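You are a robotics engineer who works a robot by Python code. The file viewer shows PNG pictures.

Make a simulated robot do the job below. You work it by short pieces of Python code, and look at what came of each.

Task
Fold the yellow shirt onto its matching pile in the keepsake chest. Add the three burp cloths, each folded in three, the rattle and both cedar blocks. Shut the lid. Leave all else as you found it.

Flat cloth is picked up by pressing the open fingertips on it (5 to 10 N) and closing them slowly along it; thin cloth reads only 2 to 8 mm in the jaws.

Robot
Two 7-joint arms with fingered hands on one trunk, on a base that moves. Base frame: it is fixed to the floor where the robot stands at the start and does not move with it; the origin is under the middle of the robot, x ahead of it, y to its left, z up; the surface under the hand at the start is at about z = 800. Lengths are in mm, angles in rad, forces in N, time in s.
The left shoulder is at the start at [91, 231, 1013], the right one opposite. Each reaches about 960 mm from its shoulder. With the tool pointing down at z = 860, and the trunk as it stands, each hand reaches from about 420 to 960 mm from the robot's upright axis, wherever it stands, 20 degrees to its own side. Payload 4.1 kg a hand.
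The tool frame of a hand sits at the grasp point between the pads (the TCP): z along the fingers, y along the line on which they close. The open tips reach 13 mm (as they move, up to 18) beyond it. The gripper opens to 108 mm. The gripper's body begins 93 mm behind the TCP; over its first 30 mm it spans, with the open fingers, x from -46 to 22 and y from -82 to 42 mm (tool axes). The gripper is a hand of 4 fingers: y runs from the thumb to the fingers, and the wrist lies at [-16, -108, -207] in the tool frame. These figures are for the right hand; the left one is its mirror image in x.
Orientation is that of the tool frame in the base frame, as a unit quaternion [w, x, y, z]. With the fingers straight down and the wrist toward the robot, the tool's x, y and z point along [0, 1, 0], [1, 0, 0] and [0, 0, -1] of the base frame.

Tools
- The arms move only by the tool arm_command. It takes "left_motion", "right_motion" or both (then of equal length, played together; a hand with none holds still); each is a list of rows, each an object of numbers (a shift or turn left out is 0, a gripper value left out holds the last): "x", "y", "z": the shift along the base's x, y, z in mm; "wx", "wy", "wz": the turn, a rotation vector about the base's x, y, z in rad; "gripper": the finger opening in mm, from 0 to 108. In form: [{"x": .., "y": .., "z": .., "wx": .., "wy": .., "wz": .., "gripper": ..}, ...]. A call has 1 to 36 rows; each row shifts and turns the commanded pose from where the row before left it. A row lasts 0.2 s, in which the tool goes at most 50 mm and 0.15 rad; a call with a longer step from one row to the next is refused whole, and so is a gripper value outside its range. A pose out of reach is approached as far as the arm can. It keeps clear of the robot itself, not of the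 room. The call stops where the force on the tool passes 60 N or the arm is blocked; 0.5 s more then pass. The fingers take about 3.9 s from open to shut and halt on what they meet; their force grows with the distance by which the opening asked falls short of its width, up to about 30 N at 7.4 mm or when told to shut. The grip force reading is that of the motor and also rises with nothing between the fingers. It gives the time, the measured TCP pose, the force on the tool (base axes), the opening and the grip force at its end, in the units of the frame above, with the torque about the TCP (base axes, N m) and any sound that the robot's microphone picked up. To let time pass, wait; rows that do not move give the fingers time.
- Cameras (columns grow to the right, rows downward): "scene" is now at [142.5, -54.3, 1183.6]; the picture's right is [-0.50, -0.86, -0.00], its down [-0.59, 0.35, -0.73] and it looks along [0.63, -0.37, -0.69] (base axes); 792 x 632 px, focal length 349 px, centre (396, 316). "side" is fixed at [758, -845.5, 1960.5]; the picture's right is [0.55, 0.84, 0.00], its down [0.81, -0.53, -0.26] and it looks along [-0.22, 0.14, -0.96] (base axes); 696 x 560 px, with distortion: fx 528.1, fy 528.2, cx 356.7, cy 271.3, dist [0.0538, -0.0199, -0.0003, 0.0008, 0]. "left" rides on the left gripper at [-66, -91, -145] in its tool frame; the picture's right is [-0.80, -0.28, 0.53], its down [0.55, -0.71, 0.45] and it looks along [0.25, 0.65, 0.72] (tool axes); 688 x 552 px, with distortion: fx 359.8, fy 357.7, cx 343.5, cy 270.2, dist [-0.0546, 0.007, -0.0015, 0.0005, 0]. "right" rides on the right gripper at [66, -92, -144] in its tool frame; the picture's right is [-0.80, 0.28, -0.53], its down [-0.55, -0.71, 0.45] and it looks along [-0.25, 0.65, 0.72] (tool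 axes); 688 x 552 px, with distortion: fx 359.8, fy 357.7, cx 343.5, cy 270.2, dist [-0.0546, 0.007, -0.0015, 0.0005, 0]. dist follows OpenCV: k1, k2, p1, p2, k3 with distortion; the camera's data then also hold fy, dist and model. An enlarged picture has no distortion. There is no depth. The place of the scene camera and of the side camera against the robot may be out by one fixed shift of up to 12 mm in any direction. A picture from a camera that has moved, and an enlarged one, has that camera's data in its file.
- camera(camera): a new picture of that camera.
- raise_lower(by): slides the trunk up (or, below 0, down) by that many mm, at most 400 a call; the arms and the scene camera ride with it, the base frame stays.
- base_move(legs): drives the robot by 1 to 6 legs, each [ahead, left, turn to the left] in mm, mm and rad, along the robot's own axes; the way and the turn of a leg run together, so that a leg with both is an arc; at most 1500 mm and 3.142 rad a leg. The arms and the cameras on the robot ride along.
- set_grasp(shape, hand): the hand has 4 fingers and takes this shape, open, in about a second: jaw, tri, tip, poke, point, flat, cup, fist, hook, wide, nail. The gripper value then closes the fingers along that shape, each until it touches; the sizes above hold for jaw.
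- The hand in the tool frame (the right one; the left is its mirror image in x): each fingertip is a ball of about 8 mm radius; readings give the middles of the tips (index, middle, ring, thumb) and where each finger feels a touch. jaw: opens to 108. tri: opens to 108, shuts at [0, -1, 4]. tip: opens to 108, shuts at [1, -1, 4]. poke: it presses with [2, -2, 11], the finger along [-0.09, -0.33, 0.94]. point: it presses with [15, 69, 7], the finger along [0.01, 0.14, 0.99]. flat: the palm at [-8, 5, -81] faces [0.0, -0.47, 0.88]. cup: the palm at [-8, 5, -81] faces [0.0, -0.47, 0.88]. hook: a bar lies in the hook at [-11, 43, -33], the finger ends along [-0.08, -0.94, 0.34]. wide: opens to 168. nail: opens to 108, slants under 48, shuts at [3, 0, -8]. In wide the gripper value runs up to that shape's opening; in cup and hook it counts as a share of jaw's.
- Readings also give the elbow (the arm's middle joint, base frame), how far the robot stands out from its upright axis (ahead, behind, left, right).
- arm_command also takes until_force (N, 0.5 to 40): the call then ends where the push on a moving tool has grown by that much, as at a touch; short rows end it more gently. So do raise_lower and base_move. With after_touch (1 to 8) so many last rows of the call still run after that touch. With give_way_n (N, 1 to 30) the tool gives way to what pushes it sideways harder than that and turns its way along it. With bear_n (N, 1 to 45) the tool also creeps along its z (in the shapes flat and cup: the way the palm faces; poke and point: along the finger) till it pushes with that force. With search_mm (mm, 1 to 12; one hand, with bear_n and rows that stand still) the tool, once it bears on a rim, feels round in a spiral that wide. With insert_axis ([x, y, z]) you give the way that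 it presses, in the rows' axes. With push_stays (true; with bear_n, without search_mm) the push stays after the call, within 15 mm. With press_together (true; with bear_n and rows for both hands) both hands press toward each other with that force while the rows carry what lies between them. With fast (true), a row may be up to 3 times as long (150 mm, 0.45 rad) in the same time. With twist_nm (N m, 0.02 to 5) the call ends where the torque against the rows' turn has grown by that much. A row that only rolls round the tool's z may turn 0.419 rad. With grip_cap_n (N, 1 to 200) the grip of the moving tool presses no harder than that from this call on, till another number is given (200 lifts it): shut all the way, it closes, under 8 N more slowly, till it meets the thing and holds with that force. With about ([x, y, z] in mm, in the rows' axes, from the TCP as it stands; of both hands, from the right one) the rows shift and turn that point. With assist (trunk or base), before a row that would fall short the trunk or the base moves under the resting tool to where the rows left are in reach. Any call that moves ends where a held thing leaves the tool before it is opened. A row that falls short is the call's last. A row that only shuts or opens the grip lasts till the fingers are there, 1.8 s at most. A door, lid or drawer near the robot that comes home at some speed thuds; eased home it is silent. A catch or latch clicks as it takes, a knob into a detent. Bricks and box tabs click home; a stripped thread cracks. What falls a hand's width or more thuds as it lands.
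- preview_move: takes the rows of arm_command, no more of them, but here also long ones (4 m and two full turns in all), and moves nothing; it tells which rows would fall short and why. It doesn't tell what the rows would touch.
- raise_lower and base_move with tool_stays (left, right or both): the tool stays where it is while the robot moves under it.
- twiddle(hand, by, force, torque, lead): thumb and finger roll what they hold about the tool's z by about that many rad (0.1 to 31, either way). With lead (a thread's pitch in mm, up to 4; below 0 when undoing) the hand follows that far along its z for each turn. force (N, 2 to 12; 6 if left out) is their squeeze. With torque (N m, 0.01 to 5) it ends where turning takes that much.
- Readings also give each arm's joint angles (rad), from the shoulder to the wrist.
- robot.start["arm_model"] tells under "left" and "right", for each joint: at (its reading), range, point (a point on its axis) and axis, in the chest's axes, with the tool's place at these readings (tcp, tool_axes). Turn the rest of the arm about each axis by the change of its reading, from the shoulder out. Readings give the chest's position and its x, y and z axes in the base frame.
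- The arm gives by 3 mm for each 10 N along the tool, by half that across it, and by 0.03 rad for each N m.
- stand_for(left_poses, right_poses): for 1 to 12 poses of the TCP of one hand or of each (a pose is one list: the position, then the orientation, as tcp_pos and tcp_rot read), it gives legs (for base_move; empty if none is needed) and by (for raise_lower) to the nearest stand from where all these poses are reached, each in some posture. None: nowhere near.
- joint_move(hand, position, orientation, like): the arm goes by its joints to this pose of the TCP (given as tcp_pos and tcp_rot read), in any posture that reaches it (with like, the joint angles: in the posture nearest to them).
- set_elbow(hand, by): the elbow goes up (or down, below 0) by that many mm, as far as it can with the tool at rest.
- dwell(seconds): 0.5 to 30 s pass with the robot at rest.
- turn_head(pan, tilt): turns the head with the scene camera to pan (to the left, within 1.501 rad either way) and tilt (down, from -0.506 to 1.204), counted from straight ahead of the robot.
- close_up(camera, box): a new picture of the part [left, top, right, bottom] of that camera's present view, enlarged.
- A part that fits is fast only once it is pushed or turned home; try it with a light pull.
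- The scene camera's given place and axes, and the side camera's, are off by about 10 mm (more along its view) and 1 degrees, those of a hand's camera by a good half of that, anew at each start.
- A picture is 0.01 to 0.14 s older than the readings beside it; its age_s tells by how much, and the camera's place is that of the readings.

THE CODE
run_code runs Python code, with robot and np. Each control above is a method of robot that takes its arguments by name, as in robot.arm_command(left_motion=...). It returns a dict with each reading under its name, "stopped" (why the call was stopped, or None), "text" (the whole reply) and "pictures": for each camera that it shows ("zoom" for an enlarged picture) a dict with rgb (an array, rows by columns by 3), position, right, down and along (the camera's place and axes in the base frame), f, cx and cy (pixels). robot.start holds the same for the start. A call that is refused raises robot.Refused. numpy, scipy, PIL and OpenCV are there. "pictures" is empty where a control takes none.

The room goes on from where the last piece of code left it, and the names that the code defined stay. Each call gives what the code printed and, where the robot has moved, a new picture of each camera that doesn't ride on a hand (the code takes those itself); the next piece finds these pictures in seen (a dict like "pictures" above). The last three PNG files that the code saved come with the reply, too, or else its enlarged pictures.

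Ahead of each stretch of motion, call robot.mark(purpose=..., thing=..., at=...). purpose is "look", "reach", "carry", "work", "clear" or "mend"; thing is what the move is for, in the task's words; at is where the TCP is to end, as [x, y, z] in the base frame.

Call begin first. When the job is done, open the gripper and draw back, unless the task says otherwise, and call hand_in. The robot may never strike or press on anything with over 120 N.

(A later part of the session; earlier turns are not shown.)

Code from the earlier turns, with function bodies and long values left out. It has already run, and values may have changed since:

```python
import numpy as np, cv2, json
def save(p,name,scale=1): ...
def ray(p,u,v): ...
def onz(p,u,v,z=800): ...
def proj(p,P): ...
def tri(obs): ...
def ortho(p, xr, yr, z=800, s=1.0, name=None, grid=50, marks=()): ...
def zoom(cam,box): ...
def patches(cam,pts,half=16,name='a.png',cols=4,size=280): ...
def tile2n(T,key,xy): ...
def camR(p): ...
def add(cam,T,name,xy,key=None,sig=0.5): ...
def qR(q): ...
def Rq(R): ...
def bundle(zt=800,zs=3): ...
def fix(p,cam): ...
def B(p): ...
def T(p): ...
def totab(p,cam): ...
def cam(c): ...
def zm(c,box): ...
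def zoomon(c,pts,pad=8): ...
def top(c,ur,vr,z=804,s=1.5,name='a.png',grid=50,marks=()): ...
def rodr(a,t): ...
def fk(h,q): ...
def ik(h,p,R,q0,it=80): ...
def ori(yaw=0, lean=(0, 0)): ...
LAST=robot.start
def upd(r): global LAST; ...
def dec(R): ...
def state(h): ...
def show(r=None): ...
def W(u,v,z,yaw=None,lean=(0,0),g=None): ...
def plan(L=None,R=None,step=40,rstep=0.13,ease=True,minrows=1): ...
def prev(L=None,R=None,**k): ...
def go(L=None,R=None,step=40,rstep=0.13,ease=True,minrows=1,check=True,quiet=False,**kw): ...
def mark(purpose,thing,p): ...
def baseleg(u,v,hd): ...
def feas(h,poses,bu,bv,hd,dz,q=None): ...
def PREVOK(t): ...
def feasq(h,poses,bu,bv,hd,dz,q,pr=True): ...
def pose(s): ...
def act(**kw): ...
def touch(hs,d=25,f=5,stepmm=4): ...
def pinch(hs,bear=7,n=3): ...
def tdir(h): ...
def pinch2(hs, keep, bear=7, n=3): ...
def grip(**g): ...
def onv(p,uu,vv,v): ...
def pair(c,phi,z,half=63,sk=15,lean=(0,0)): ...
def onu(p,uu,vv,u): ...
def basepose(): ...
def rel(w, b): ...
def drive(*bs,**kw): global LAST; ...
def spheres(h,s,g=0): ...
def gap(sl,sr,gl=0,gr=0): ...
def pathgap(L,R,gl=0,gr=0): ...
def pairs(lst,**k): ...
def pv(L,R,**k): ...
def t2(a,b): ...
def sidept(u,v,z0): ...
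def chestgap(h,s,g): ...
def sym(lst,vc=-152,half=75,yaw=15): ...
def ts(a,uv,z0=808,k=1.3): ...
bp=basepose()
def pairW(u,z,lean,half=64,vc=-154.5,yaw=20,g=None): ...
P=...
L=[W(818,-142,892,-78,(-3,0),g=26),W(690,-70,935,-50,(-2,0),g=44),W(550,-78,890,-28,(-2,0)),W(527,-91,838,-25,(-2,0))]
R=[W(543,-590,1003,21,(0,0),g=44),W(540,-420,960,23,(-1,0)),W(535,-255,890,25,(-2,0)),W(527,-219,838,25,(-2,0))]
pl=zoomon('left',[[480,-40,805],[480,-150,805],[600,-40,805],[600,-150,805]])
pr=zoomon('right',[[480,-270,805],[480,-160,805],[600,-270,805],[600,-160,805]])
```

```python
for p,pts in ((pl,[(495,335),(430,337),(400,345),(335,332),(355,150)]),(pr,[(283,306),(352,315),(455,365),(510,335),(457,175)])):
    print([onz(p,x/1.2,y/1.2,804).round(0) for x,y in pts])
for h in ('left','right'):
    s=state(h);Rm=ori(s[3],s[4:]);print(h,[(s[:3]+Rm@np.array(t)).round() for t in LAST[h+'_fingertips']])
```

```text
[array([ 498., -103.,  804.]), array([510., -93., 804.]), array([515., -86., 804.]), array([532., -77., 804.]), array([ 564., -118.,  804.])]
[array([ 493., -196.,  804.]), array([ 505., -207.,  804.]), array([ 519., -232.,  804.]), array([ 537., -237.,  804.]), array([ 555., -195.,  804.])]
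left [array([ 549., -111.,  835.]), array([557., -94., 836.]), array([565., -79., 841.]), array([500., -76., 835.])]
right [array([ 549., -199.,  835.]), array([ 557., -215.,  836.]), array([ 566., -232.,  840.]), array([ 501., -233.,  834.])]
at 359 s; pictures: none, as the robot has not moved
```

```python
mark('reach','yellow shirt shoulders',[532,-92,815])
L=[W(532,-92,824,-25,(-5,1.5))];R=[W(532,-218,824,25,(-5,-1.5))]
print(pv([W(532,-92,808,-25,(-5,1.5))],[W(532,-218,808,25,(-5,-1.5))]))
go(L=L,R=R,step=10,quiet=True)
touch(['left','right'],d=15,stepmm=3)
pinch2(['left','right'],{'left':0.7,'right':0.7},bear=8)
pl=zoomon('left',[[480,-40,805],[480,-150,805],[600,-40,805],[600,-150,805]]);save(pl,'b.png',1.2)
pr=zoomon('right',[[480,-270,805],[480,-160,805],[600,-270,805],[600,-160,805]]);save(pr,'c.png',1.2)
```

```text
(1, 'every row is in reach')
t 361.8 stopped: stopped in row 4 (right hand): the force on the tool changed by as much as was asked; the commanded pose now lies on the row's line, as far along as the tool got
  left [532.5 -93.1 816.3 -25.2  -5.    1.7] F [-0.9 -0.5  0.4] w 42.6 gf 0.2 elbow [ 420.  303. 1090.]
  right [ 531.7 -218.   816.3   25.    -5.1   -1.3] F [-2.1 -0.1  1.3] w 43.0 gf 0.0 elbow [ 445. -601. 1127.]
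  base [  54.7 -157.6] 0.0 chest z 1226.7
t 364.7 stopped: None
  left [545.9 -99.6 815.  -25.3  -5.1   1.6] F [-0.4 -2.1  5.6] w 0.0 gf 29.8 elbow [ 425.  296. 1089.]
  right [ 546.2 -212.   816.1   25.    -5.4   -1.3] F [-1.6  1.1  7.2] w 0.0 gf 30.0 elbow [ 450. -594. 1128.]
  base [  54.7 -157.6] 0.0 chest z 1226.7
left [[-8.9, 4.0, 5.3], [11.9, 2.3, 4.5], [27.1, 0.4, -0.1], [-1.0, -8.8, 2.6]] None
right [[8.7, 1.6, 4.4], [-11.0, 2.4, 5.3], [-27.9, 0.5, 0.3], [1.3, -10.2, 4.2]] None
at 365 s; pictures: scene, side, b.png, c.png
```

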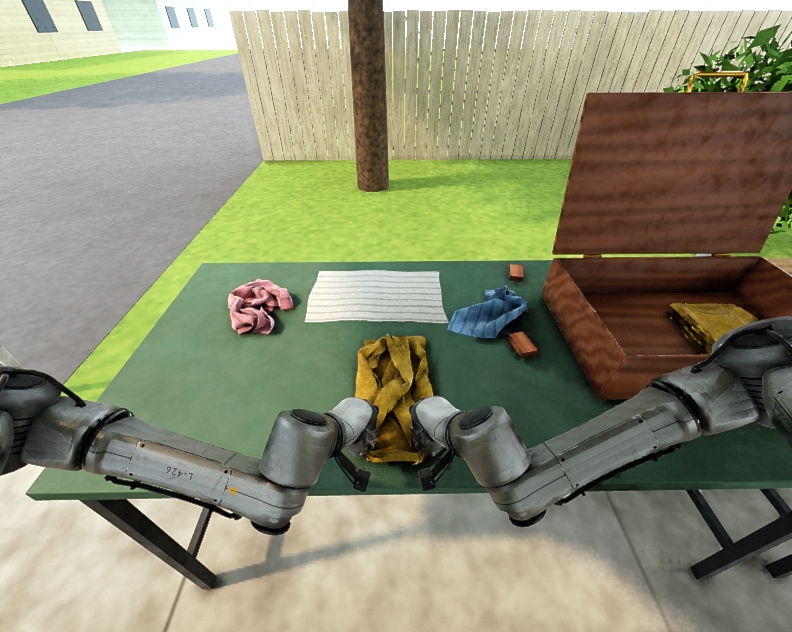

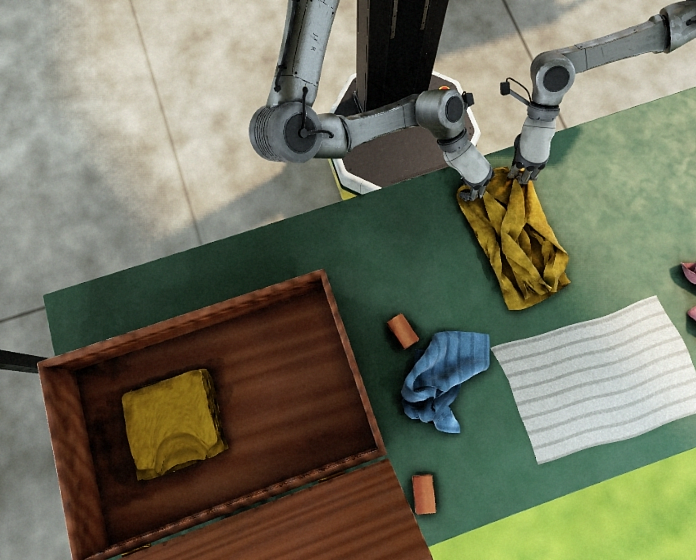

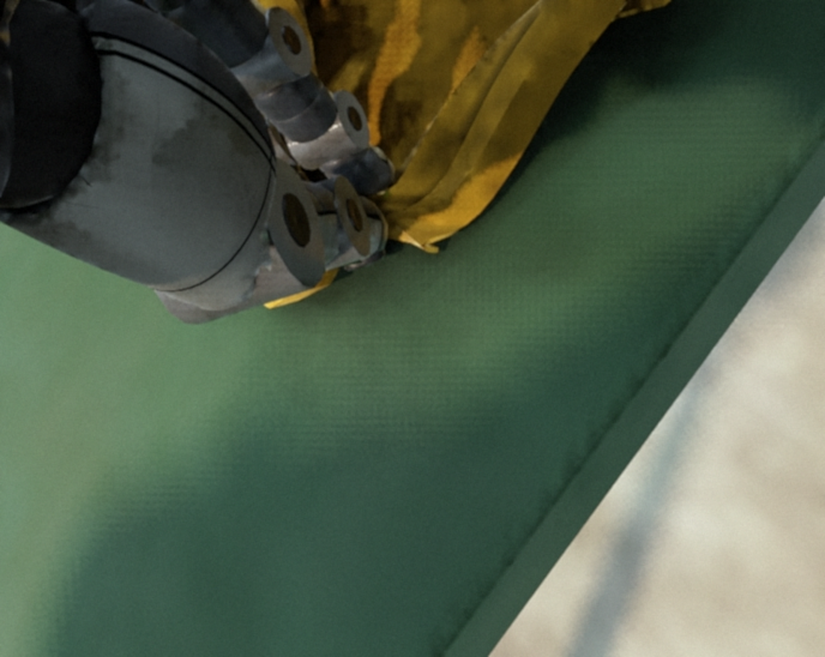

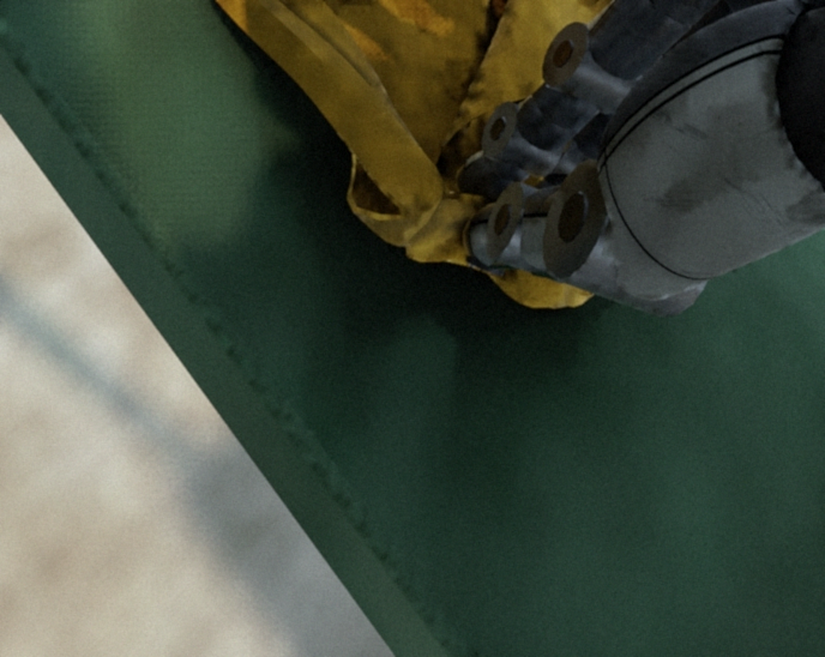

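```python
P=[pairW(556,865,-2,58,-155.5,24),pairW(596,918,5,60,-155.5,23),pairW(678,950,15,61,-155,22),pairW(735,938,23,61,-154,22)]
L=[p[0] for p in P];R=[p[1] for p in P]
print(pathgap(L,R),pv(L,R,step=30))
mark('work','yellow shirt half fold',[800,-93,852])
go(L=L,R=R,step=30)
print(LAST['left_fingertips'],LAST['right_fingertips'])
Zd=top('side',(560,900),(-320,30),802,2.5,'a.png')
Zs=zoomon('scene',[[600,-20,805],[600,-290,805],[880,-20,805],[880,-290,805],[740,-155,980]]);save(Zs,'b.png',1.3)
save(cam('left'),'c.png',1.3)
```

```text
[(26, 20, 20), (26, 20, 20), (25, 20, 20), (25, 20, 20)] (10, 'every row is in reach')
t 368.7 stopped: None
  left [735.7 -92.6 935.4 -21.6  23.1  -0.1] F [ 0.6 -2.8  0.6] w 0.0 gf 29.4 elbow [ 504.  216. 1239.]
  right [ 735.5 -214.5  934.8   22.1   23.    -0. ] F [-0.1  0.6  0. ] w 0.0 gf 29.1 elbow [ 507. -511. 1283.]
  base [  54.7 -157.6] 0.0 chest z 1225.1
[[-9.7, 4.9, 5.7], [11.9, 2.3, 4.5], [27.1, 0.4, -0.1], [-1.0, -6.5, 3.5]] [[9.4, 3.2, 4.9], [-11.0, 2.4, 5.3], [-27.9, 0.5, 0.3], [0.5, -8.8, 3.4]]
at 370 s; pictures: scene, side, a.png, b.png, c.png
```

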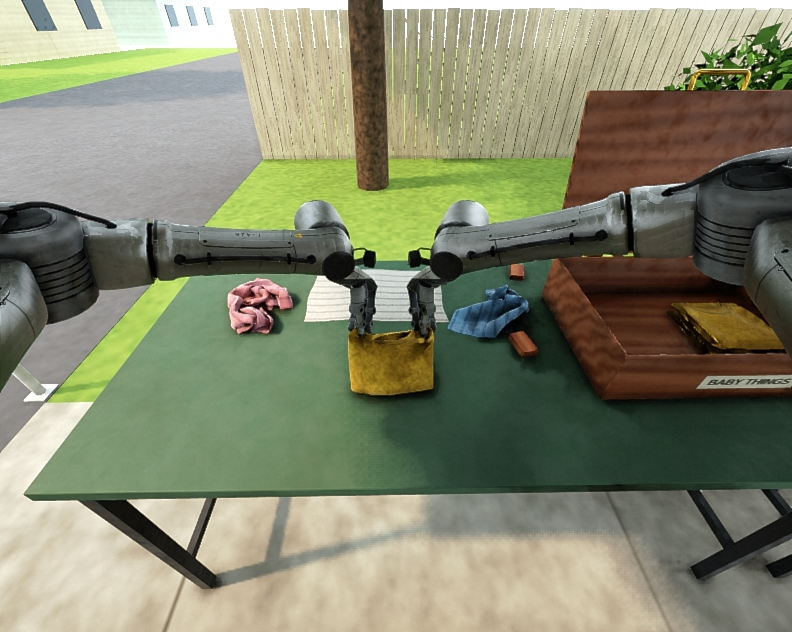

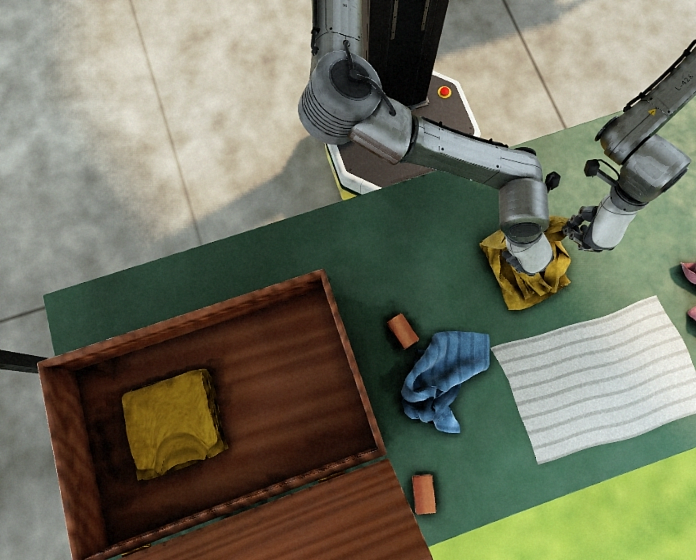

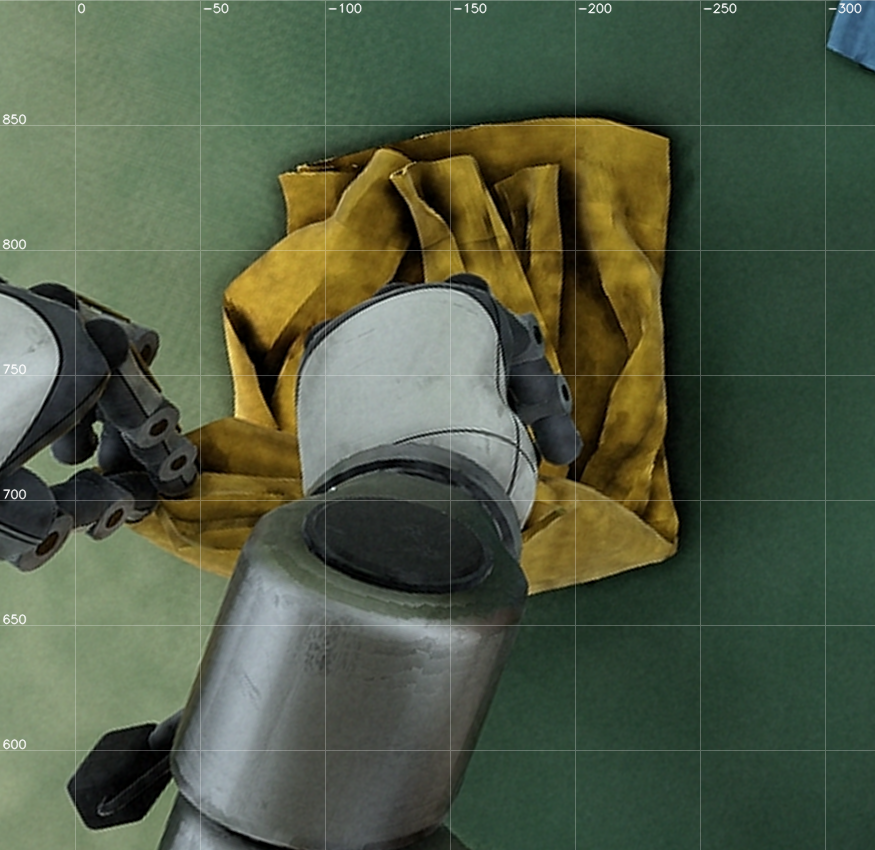

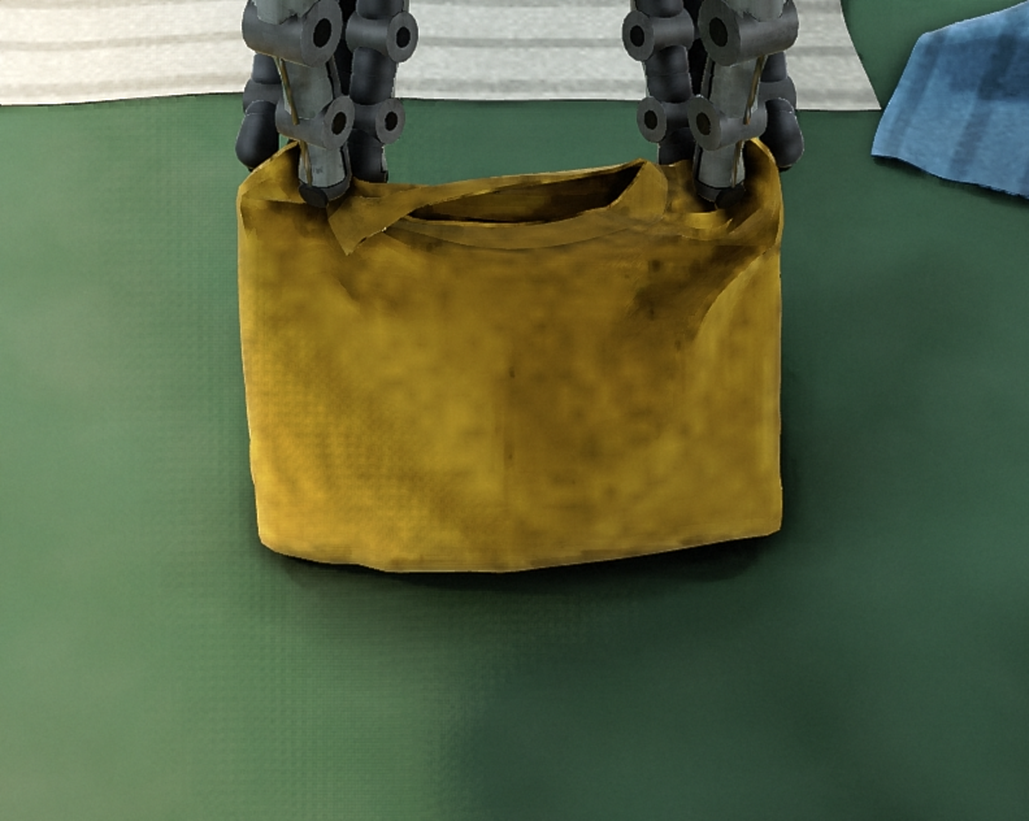

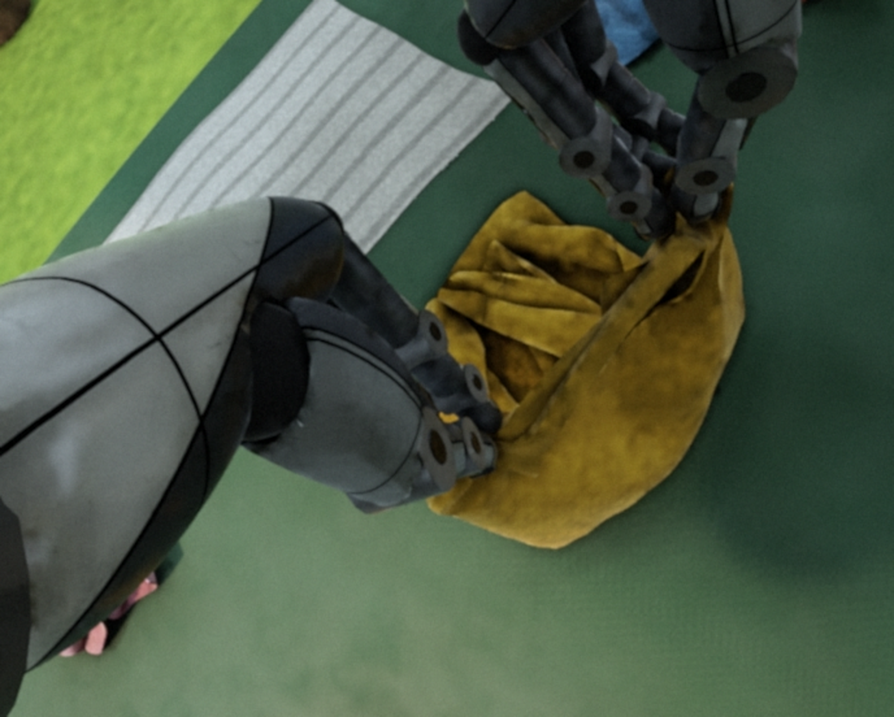

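```python
P=[pairW(785,900,28,61,-155,22),pairW(818,850,30,61,-156,22)]
L=[p[0] for p in P];R=[p[1] for p in P]
print(pathgap(L,R),pv(L,R,step=25))
go(L=L,R=R,step=25)
Zd=top('side',(620,900),(-300,0),802,3,'a.png')
Zs=zoomon('scene',[[640,-40,805],[640,-270,805],[880,-40,805],[880,-270,805],[800,-155,900]]);save(Zs,'b.png',1.3)
save(cam('left'),'c.png',1.3)
```

```text
[(24, 20, 20), (25, 20, 20)] (6, 'every row is in reach')
t 373.0 stopped: None
  left [820.5 -95.7 848.2 -22.2  29.9  -0.1] F [-0.  -2.3  1.8] w 0.0 gf 30.0 elbow [ 520.   69. 1164.]
  right [ 821.  -217.3  848.8   21.6   30.4    0.1] F [-1.3  1.3  0.3] w 0.0 gf 30.2 elbow [ 522. -371. 1176.]
  base [  54.7 -157.6] 0.0 chest z 1226.6
at 373 s; pictures: scene, side, a.png, b.png, c.png
```

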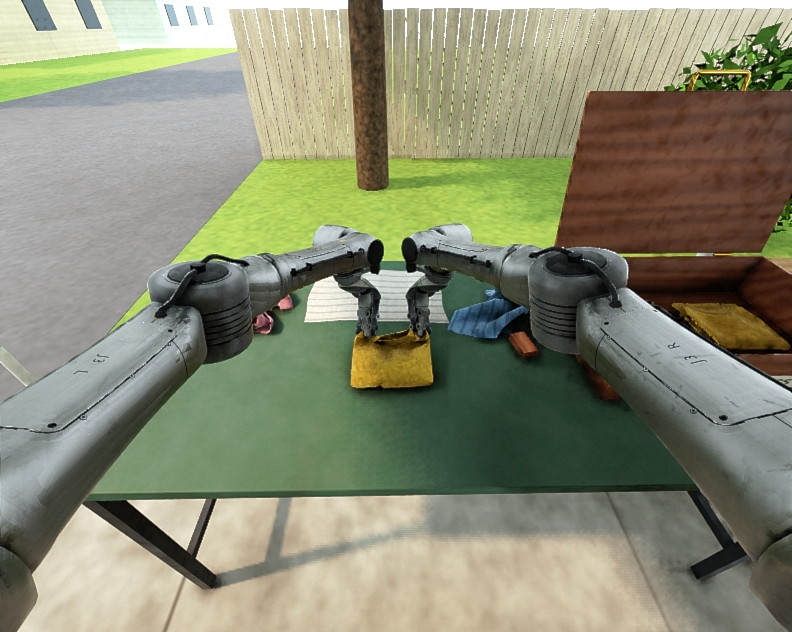

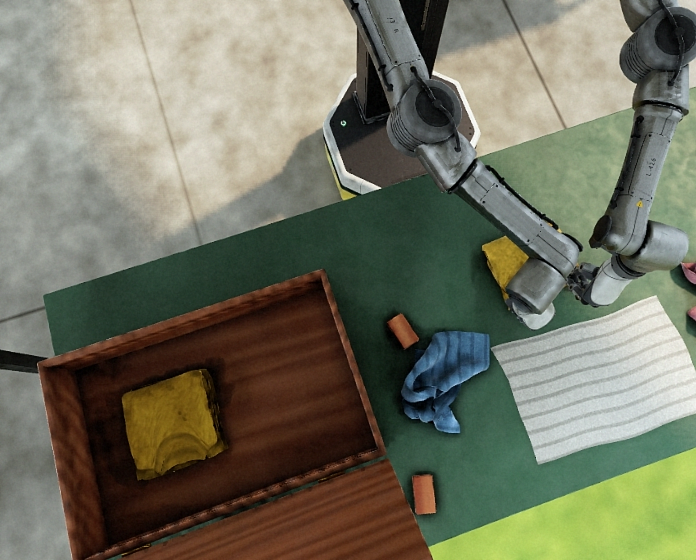

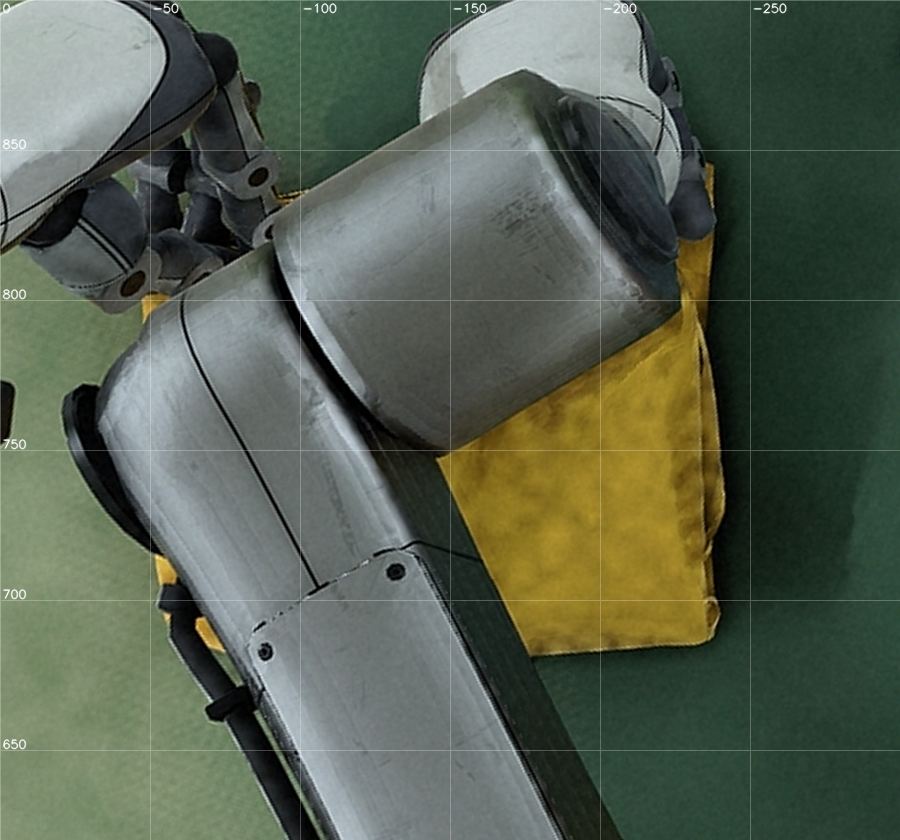

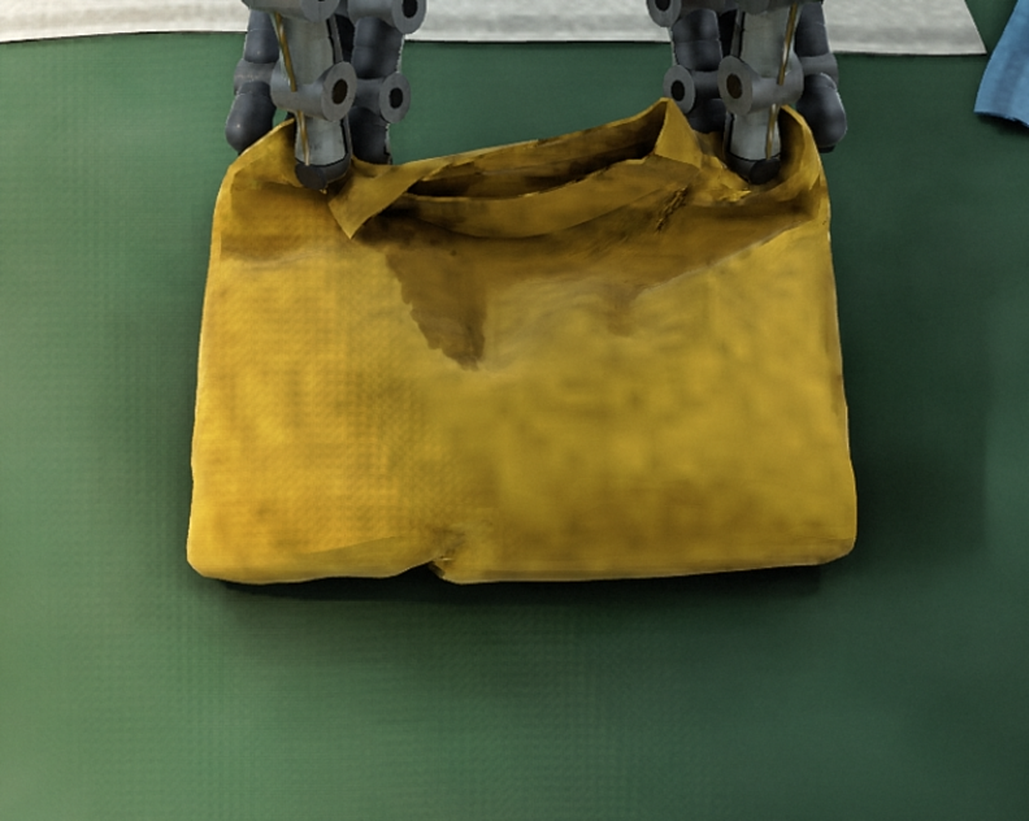

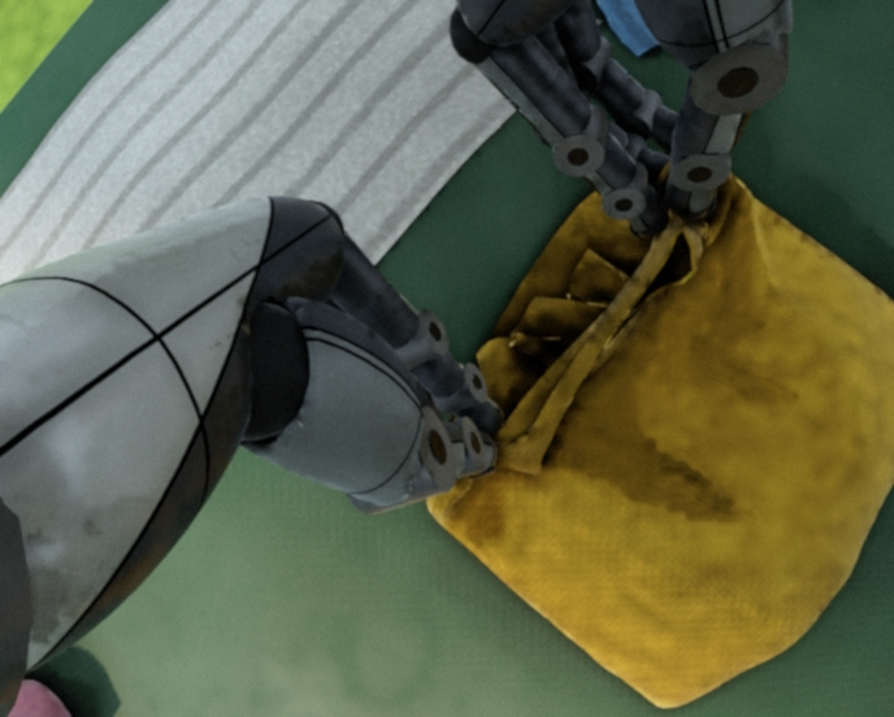

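```python
a,b=pairW(824,840,29,61,-156.5,22)
print(pv([a],[b]))
go(L=[a],R=[b],quiet=True)
mark('clear','yellow shirt shoulders',[815,-55,900])
grip(left=22,right=22)
P=[pairW(838,852,23,61,-156.5,22,g=22),pairW(842,890,12,70,-156,32),pairW(825,912,2,92,-155,65,g=56),pairW(810,905,0,100,-152,88)]
L=[p[0] for p in P];R=[p[1] for p in P]
print(pathgap(L,R,56,56),pv(L,R,step=30))
go(L=L,R=R,step=30)
Zd=top('side',(620,900),(-300,0),802,3,'a.png')
Zs=zoomon('scene',[[640,-40,805],[640,-270,805],[880,-40,805],[880,-270,805],[800,-155,900]]);save(Zs,'b.png',1.3)
save(cam('left'),'c.png',1.3)
```

```text
(1, 'every row is in reach')
[(25, 20, 20), (25, 20, 20), (52, 2, 2), (69, 2, 2)] (12, 'every row is in reach')
t 378.8 stopped: None
  left [806.4 -52.  906.5 -88.3   0.2   0.3] F [ 1.2 -1.2  1.2] w 54.2 gf 0.1 elbow [ 504.  195. 1173.]
  right [ 807.1 -251.3  906.2   88.    -0.1   -0.4] F [0.  1.  1.1] w 52.5 gf 0.0 elbow [ 507. -502. 1185.]
  base [  54.7 -157.6] 0.0 chest z 1229.4
at 379 s; pictures: scene, side, a.png, b.png, c.png
```

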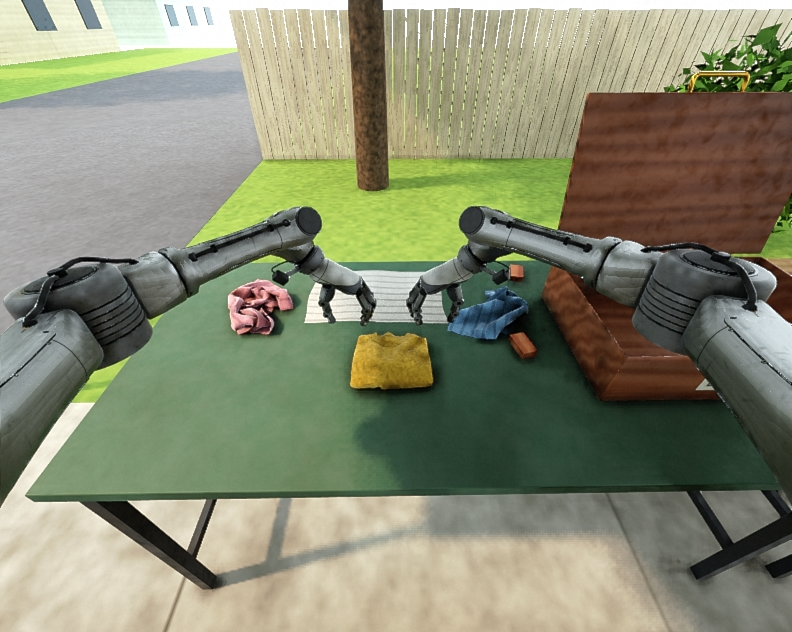

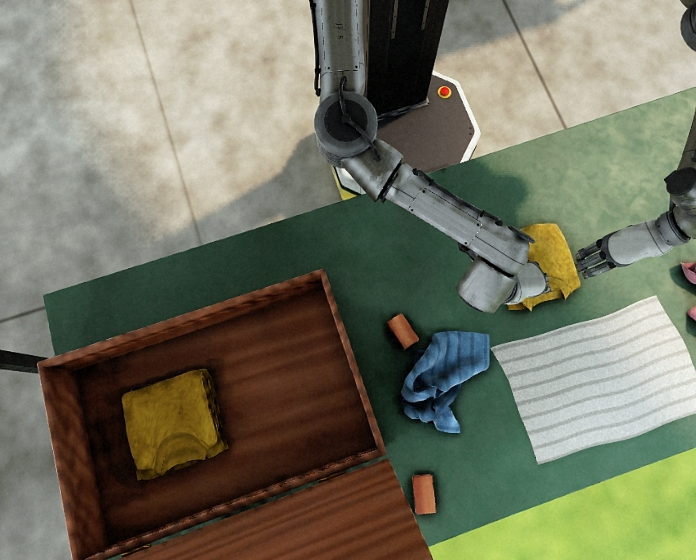

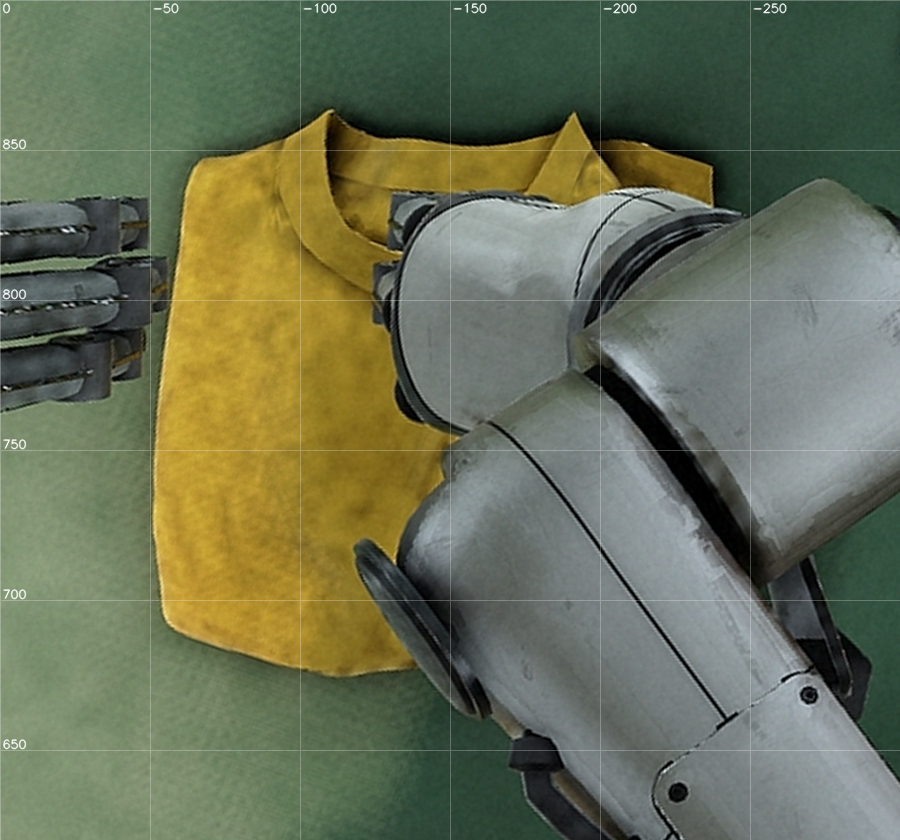

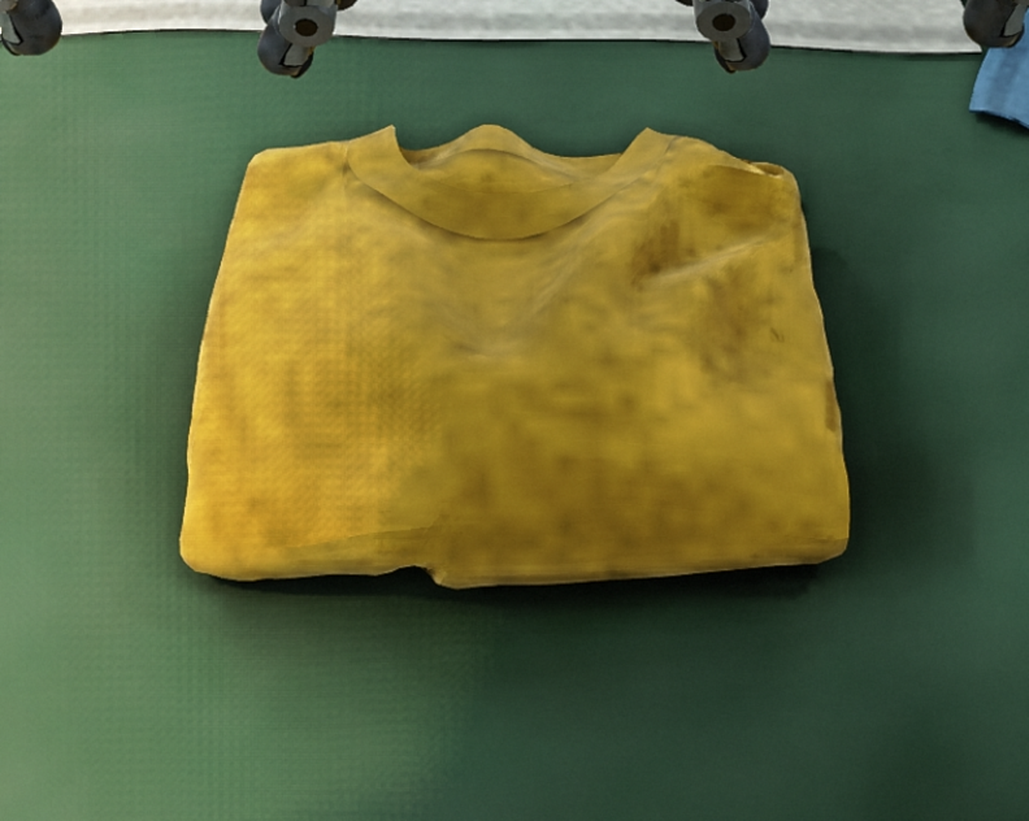

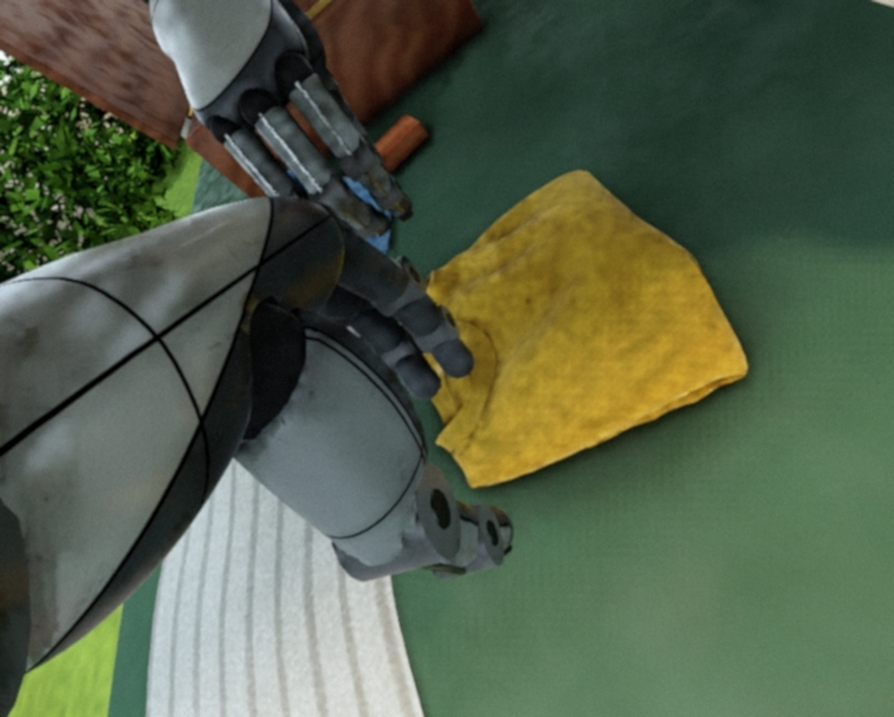

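```python
print('far left',ts((252,155),(846,-66),802))
print('collar L',ts((392,126),(863,-110),802))
print('collar R',ts((647,128),(862,-191),802))
print('near left',ts((184,555),(692,-55),802))
pr=zoomon('right',[[660,-40,805],[660,-270,805],[880,-40,805],[880,-270,805]]);save(pr,'a.png',1.3)
Zp=top('side',(700,1000),(-1140,-840),848,3,'b.png')
Zq=zoomon('scene',[[740,-880,815],[740,-1100,815],[950,-880,850],[950,-1100,850]]);save(Zq,'c.png',1.3)
```

```text
far left (array([848., -74., 821.]), [0.9, 0.9])
collar L (array([ 864., -116.,  818.]), [0.4, 0.4])
collar R (array([ 863., -197.,  817.]), [0.1, 0.1])
near left (array([695., -64., 819.]), [1.0, 1.0])
at 379 s; pictures: a.png, b.png, c.png
```

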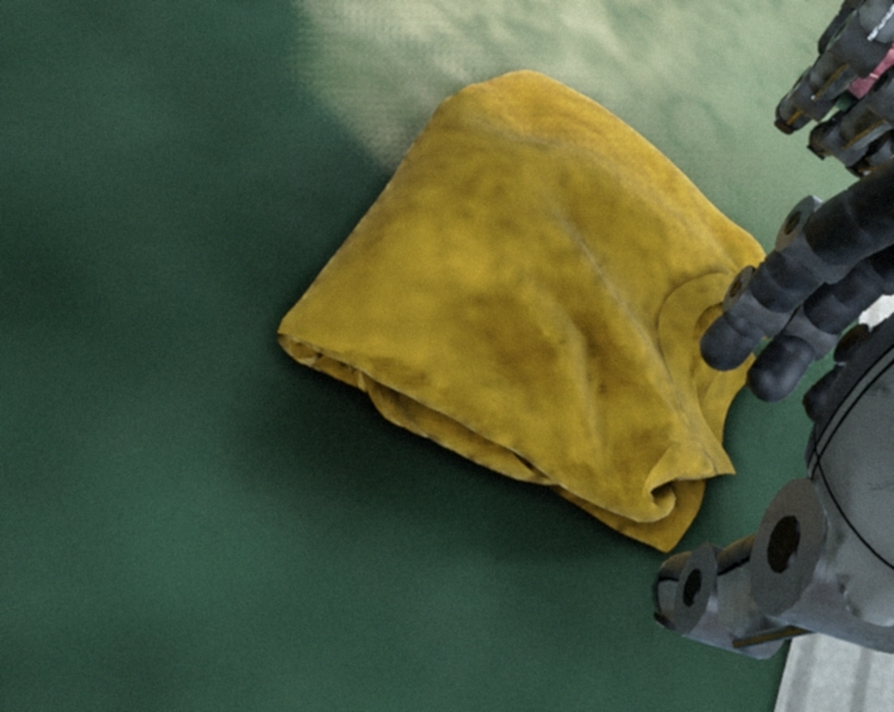

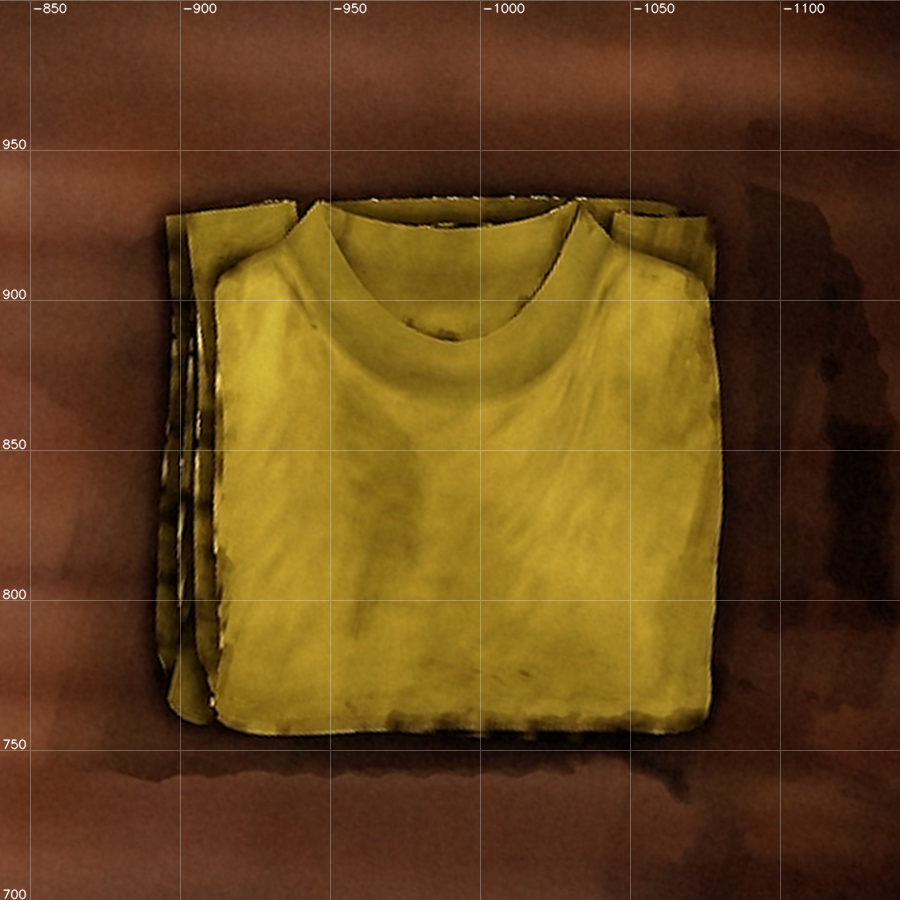

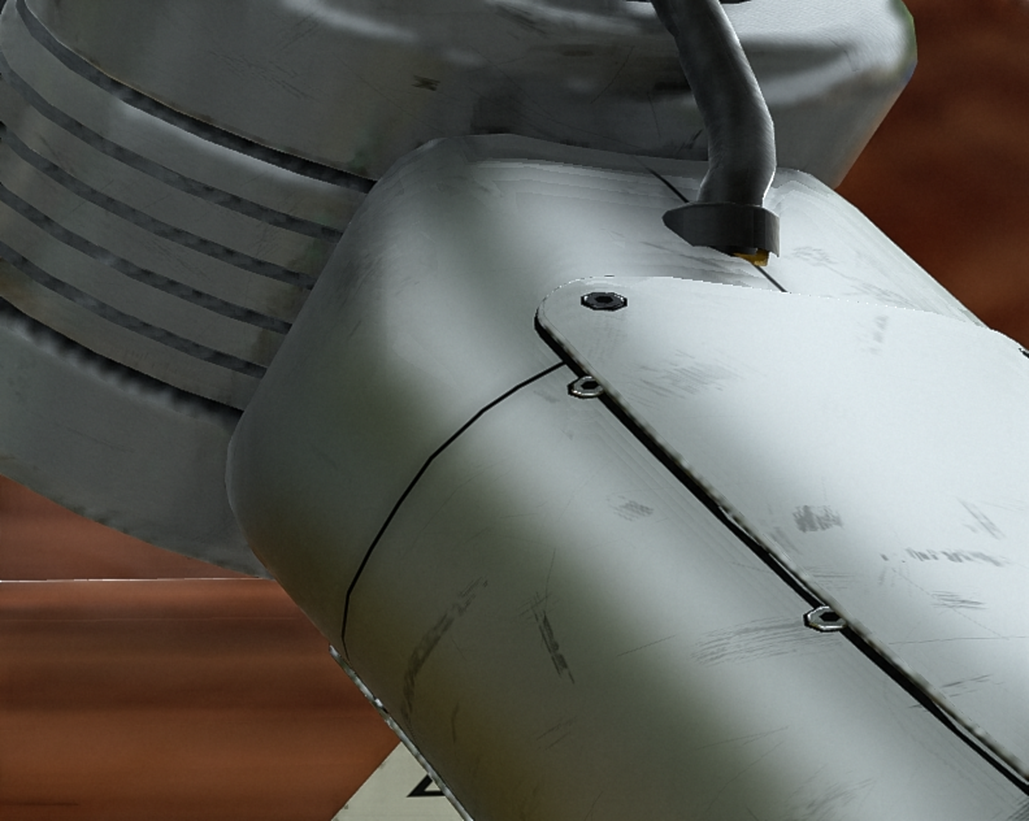

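```python
def sideW(u,z,half,vc,lo=20,lu=0,g=None,yaw=88):
    return W(u,vc+half,z,-yaw,(lu,lo),g=g),W(u,vc-half,z,yaw,(lu,-lo),g=g)
PP=[sideW(760,1100,51,-990),sideW(775,985,51,-990),sideW(875,865,51,-990),sideW(875,870,80,-990,25),sideW(860,1000,100,-990,10)]
print([(chestgap('left',a['s'],40),chestgap('right',b['s'],40),gap(a['s'],b['s'])) for a,b in PP])
for st in [(200,-850,0,239),(160,-850,0,239),(240,-850,0,239),(200,-820,-6,239),(240,-775,-14,239),(200,-850,0,150),(160,-800,-8,239)]:
    print(st,[feasq(h,[p[k] for p in PP],*st,np.array(LAST[h+'_joint angles']),pr=False) for h,k in (('left',0),('right',1))])
a,b=sideW(800,826,65,-155,20)
print(pv([a],[b]))
a,b=sideW(800,815,51,-155,20)
print(pv([a],[b]))
```

```text
[((169, 16), (169, 16), (53, 2, 2)), ((102, 16), (88, 17), (53, 2, 2)), ((105, 15), (15, 20), (53, 2, 2)), ((77, 15), (-15, 19), (120, 1, 1)), ((141, 8), (69, 16), (130, 2, 2))]
(200, -850, 0, 239) [[0.55, 0.65, 0.72, 0.73, 0.87], [0.57, 0.65, 0.67, 0.58, 0.63]]
(160, -850, 0, 239) [[0.7, 0.81, 0.62, 0.65, 0.82], [0.68, 0.71, 0.6, 0.52, 0.58]]
(240, -850, 0, 239) [[0.41, 0.5, 0.81, 0.81, 0.78], [0.43, 0.5, 0.72, 0.64, 0.68]]
(200, -820, -6, 239) [[0.49, 0.58, 0.82, 0.82, 0.87], [0.66, 0.69, 0.6, 0.51, 0.58]]
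(240, -775, -14, 239) [[0.3, 0.4, 0.88, 0.84, 0.62], [0.6, 0.64, 0.56, 0.46, 0.54]]
(200, -850, 0, 150) [[0.59, 0.61, 0.8, 0.81, 0.81], [0.61, 0.62, 0.65, 0.58, 0.57]]
(160, -800, -8, 239) [[0.62, 0.72, 0.74, 0.76, 0.87], [0.58, 0.62, 0.33, 'X', 'X']]
(4, 'every row is in reach')
(4, 'every row is in reach')
at 379 s; pictures: scene, side
```

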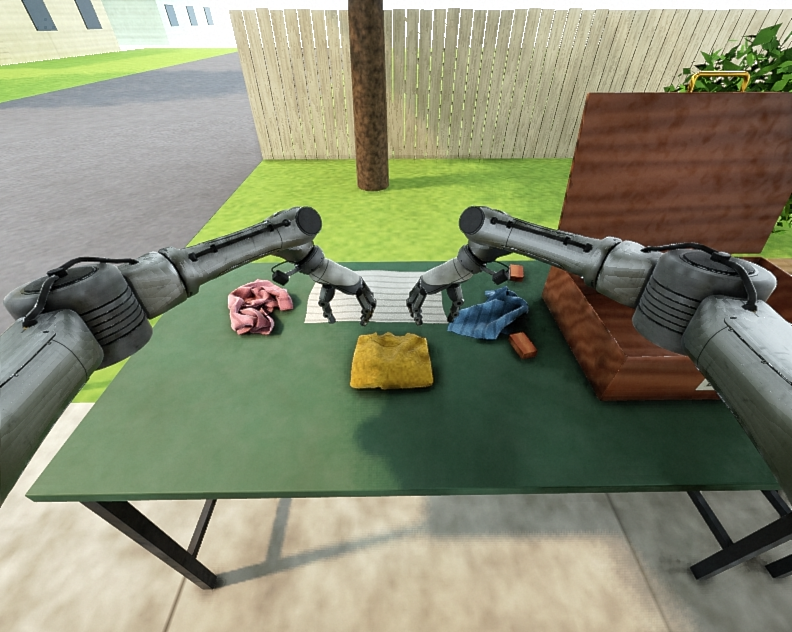

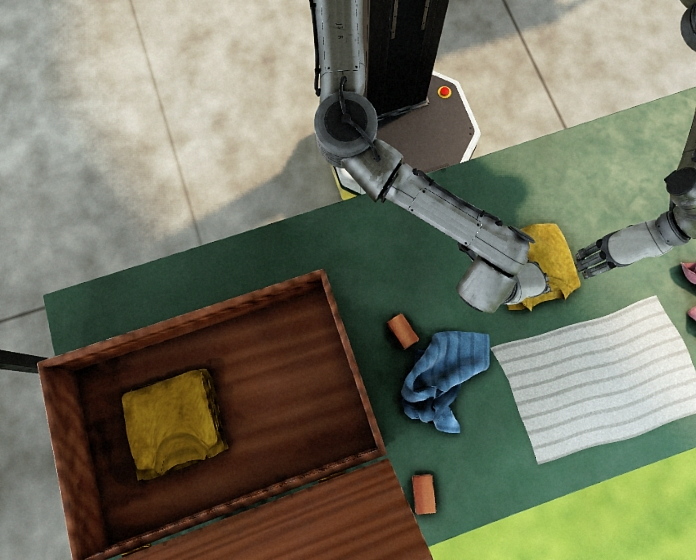

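```python
mark('reach','folded yellow shirt',[800,-90,822])
L=[W(802,-82,862,-88,(0,10),g=56),W(800,-89,835,-88,(0,14))]
R=[W(802,-227,862,88,(0,-10),g=52),W(800,-221,835,88,(0,-14))]
print(pathgap(L,R,56,56),pv(L,R,step=25))
go(L=L,R=R,step=25)
def tips(h):
    s=state(h);Rm=ori(s[3],s[4:]);return np.array([(s[:3]+Rm@np.array(t)) for t in LAST[h+'_fingertips']]).round(1)
print(tips('left'),tips('right'))
pl=zoomon('left',[[740,-30,800],[740,-150,830],[870,-30,800],[870,-150,830]]);save(pl,'a.png',1.2)
pr=zoomon('right',[[740,-280,800],[740,-160,830],[870,-280,800],[870,-160,830]]);save(pr,'b.png',1.2)
Zs=zoomon('scene',[[700,-30,805],[700,-280,805],[880,-30,805],[880,-280,805],[800,-155,900]]);save(Zs,'c.png',1.3)
```

```text
[(44, 1, 1), (36, 1, 1)] (5, 'every row is in reach')
t 380.4 stopped: None
  left [800.2 -88.6 834.9 -88.   -0.2  13.8] F [-0.1 -0.   1.4] w 54.4 gf 0.0 elbow [ 494.  172. 1108.]
  right [ 799.4 -221.5  834.9   87.8    0.1  -14. ] F [-2.   0.1  0.7] w 50.4 gf 0.1 elbow [ 497. -482. 1117.]
  base [  54.7 -157.6] 0.0 chest z 1226.0
[[ 793.6 -124.2  839.3]
 [ 810.9 -124.2  839.9]
 [ 828.1 -123.3  843.2]
 [ 802.1  -54.6  822.6]] [[ 792.6 -187.8  838.5]
 [ 810.  -188.8  839.2]
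 [ 828.5 -189.6  843. ]
 [ 801.5 -253.9  823.8]]
at 380 s; pictures: scene, side, a.png, b.png, c.png
```

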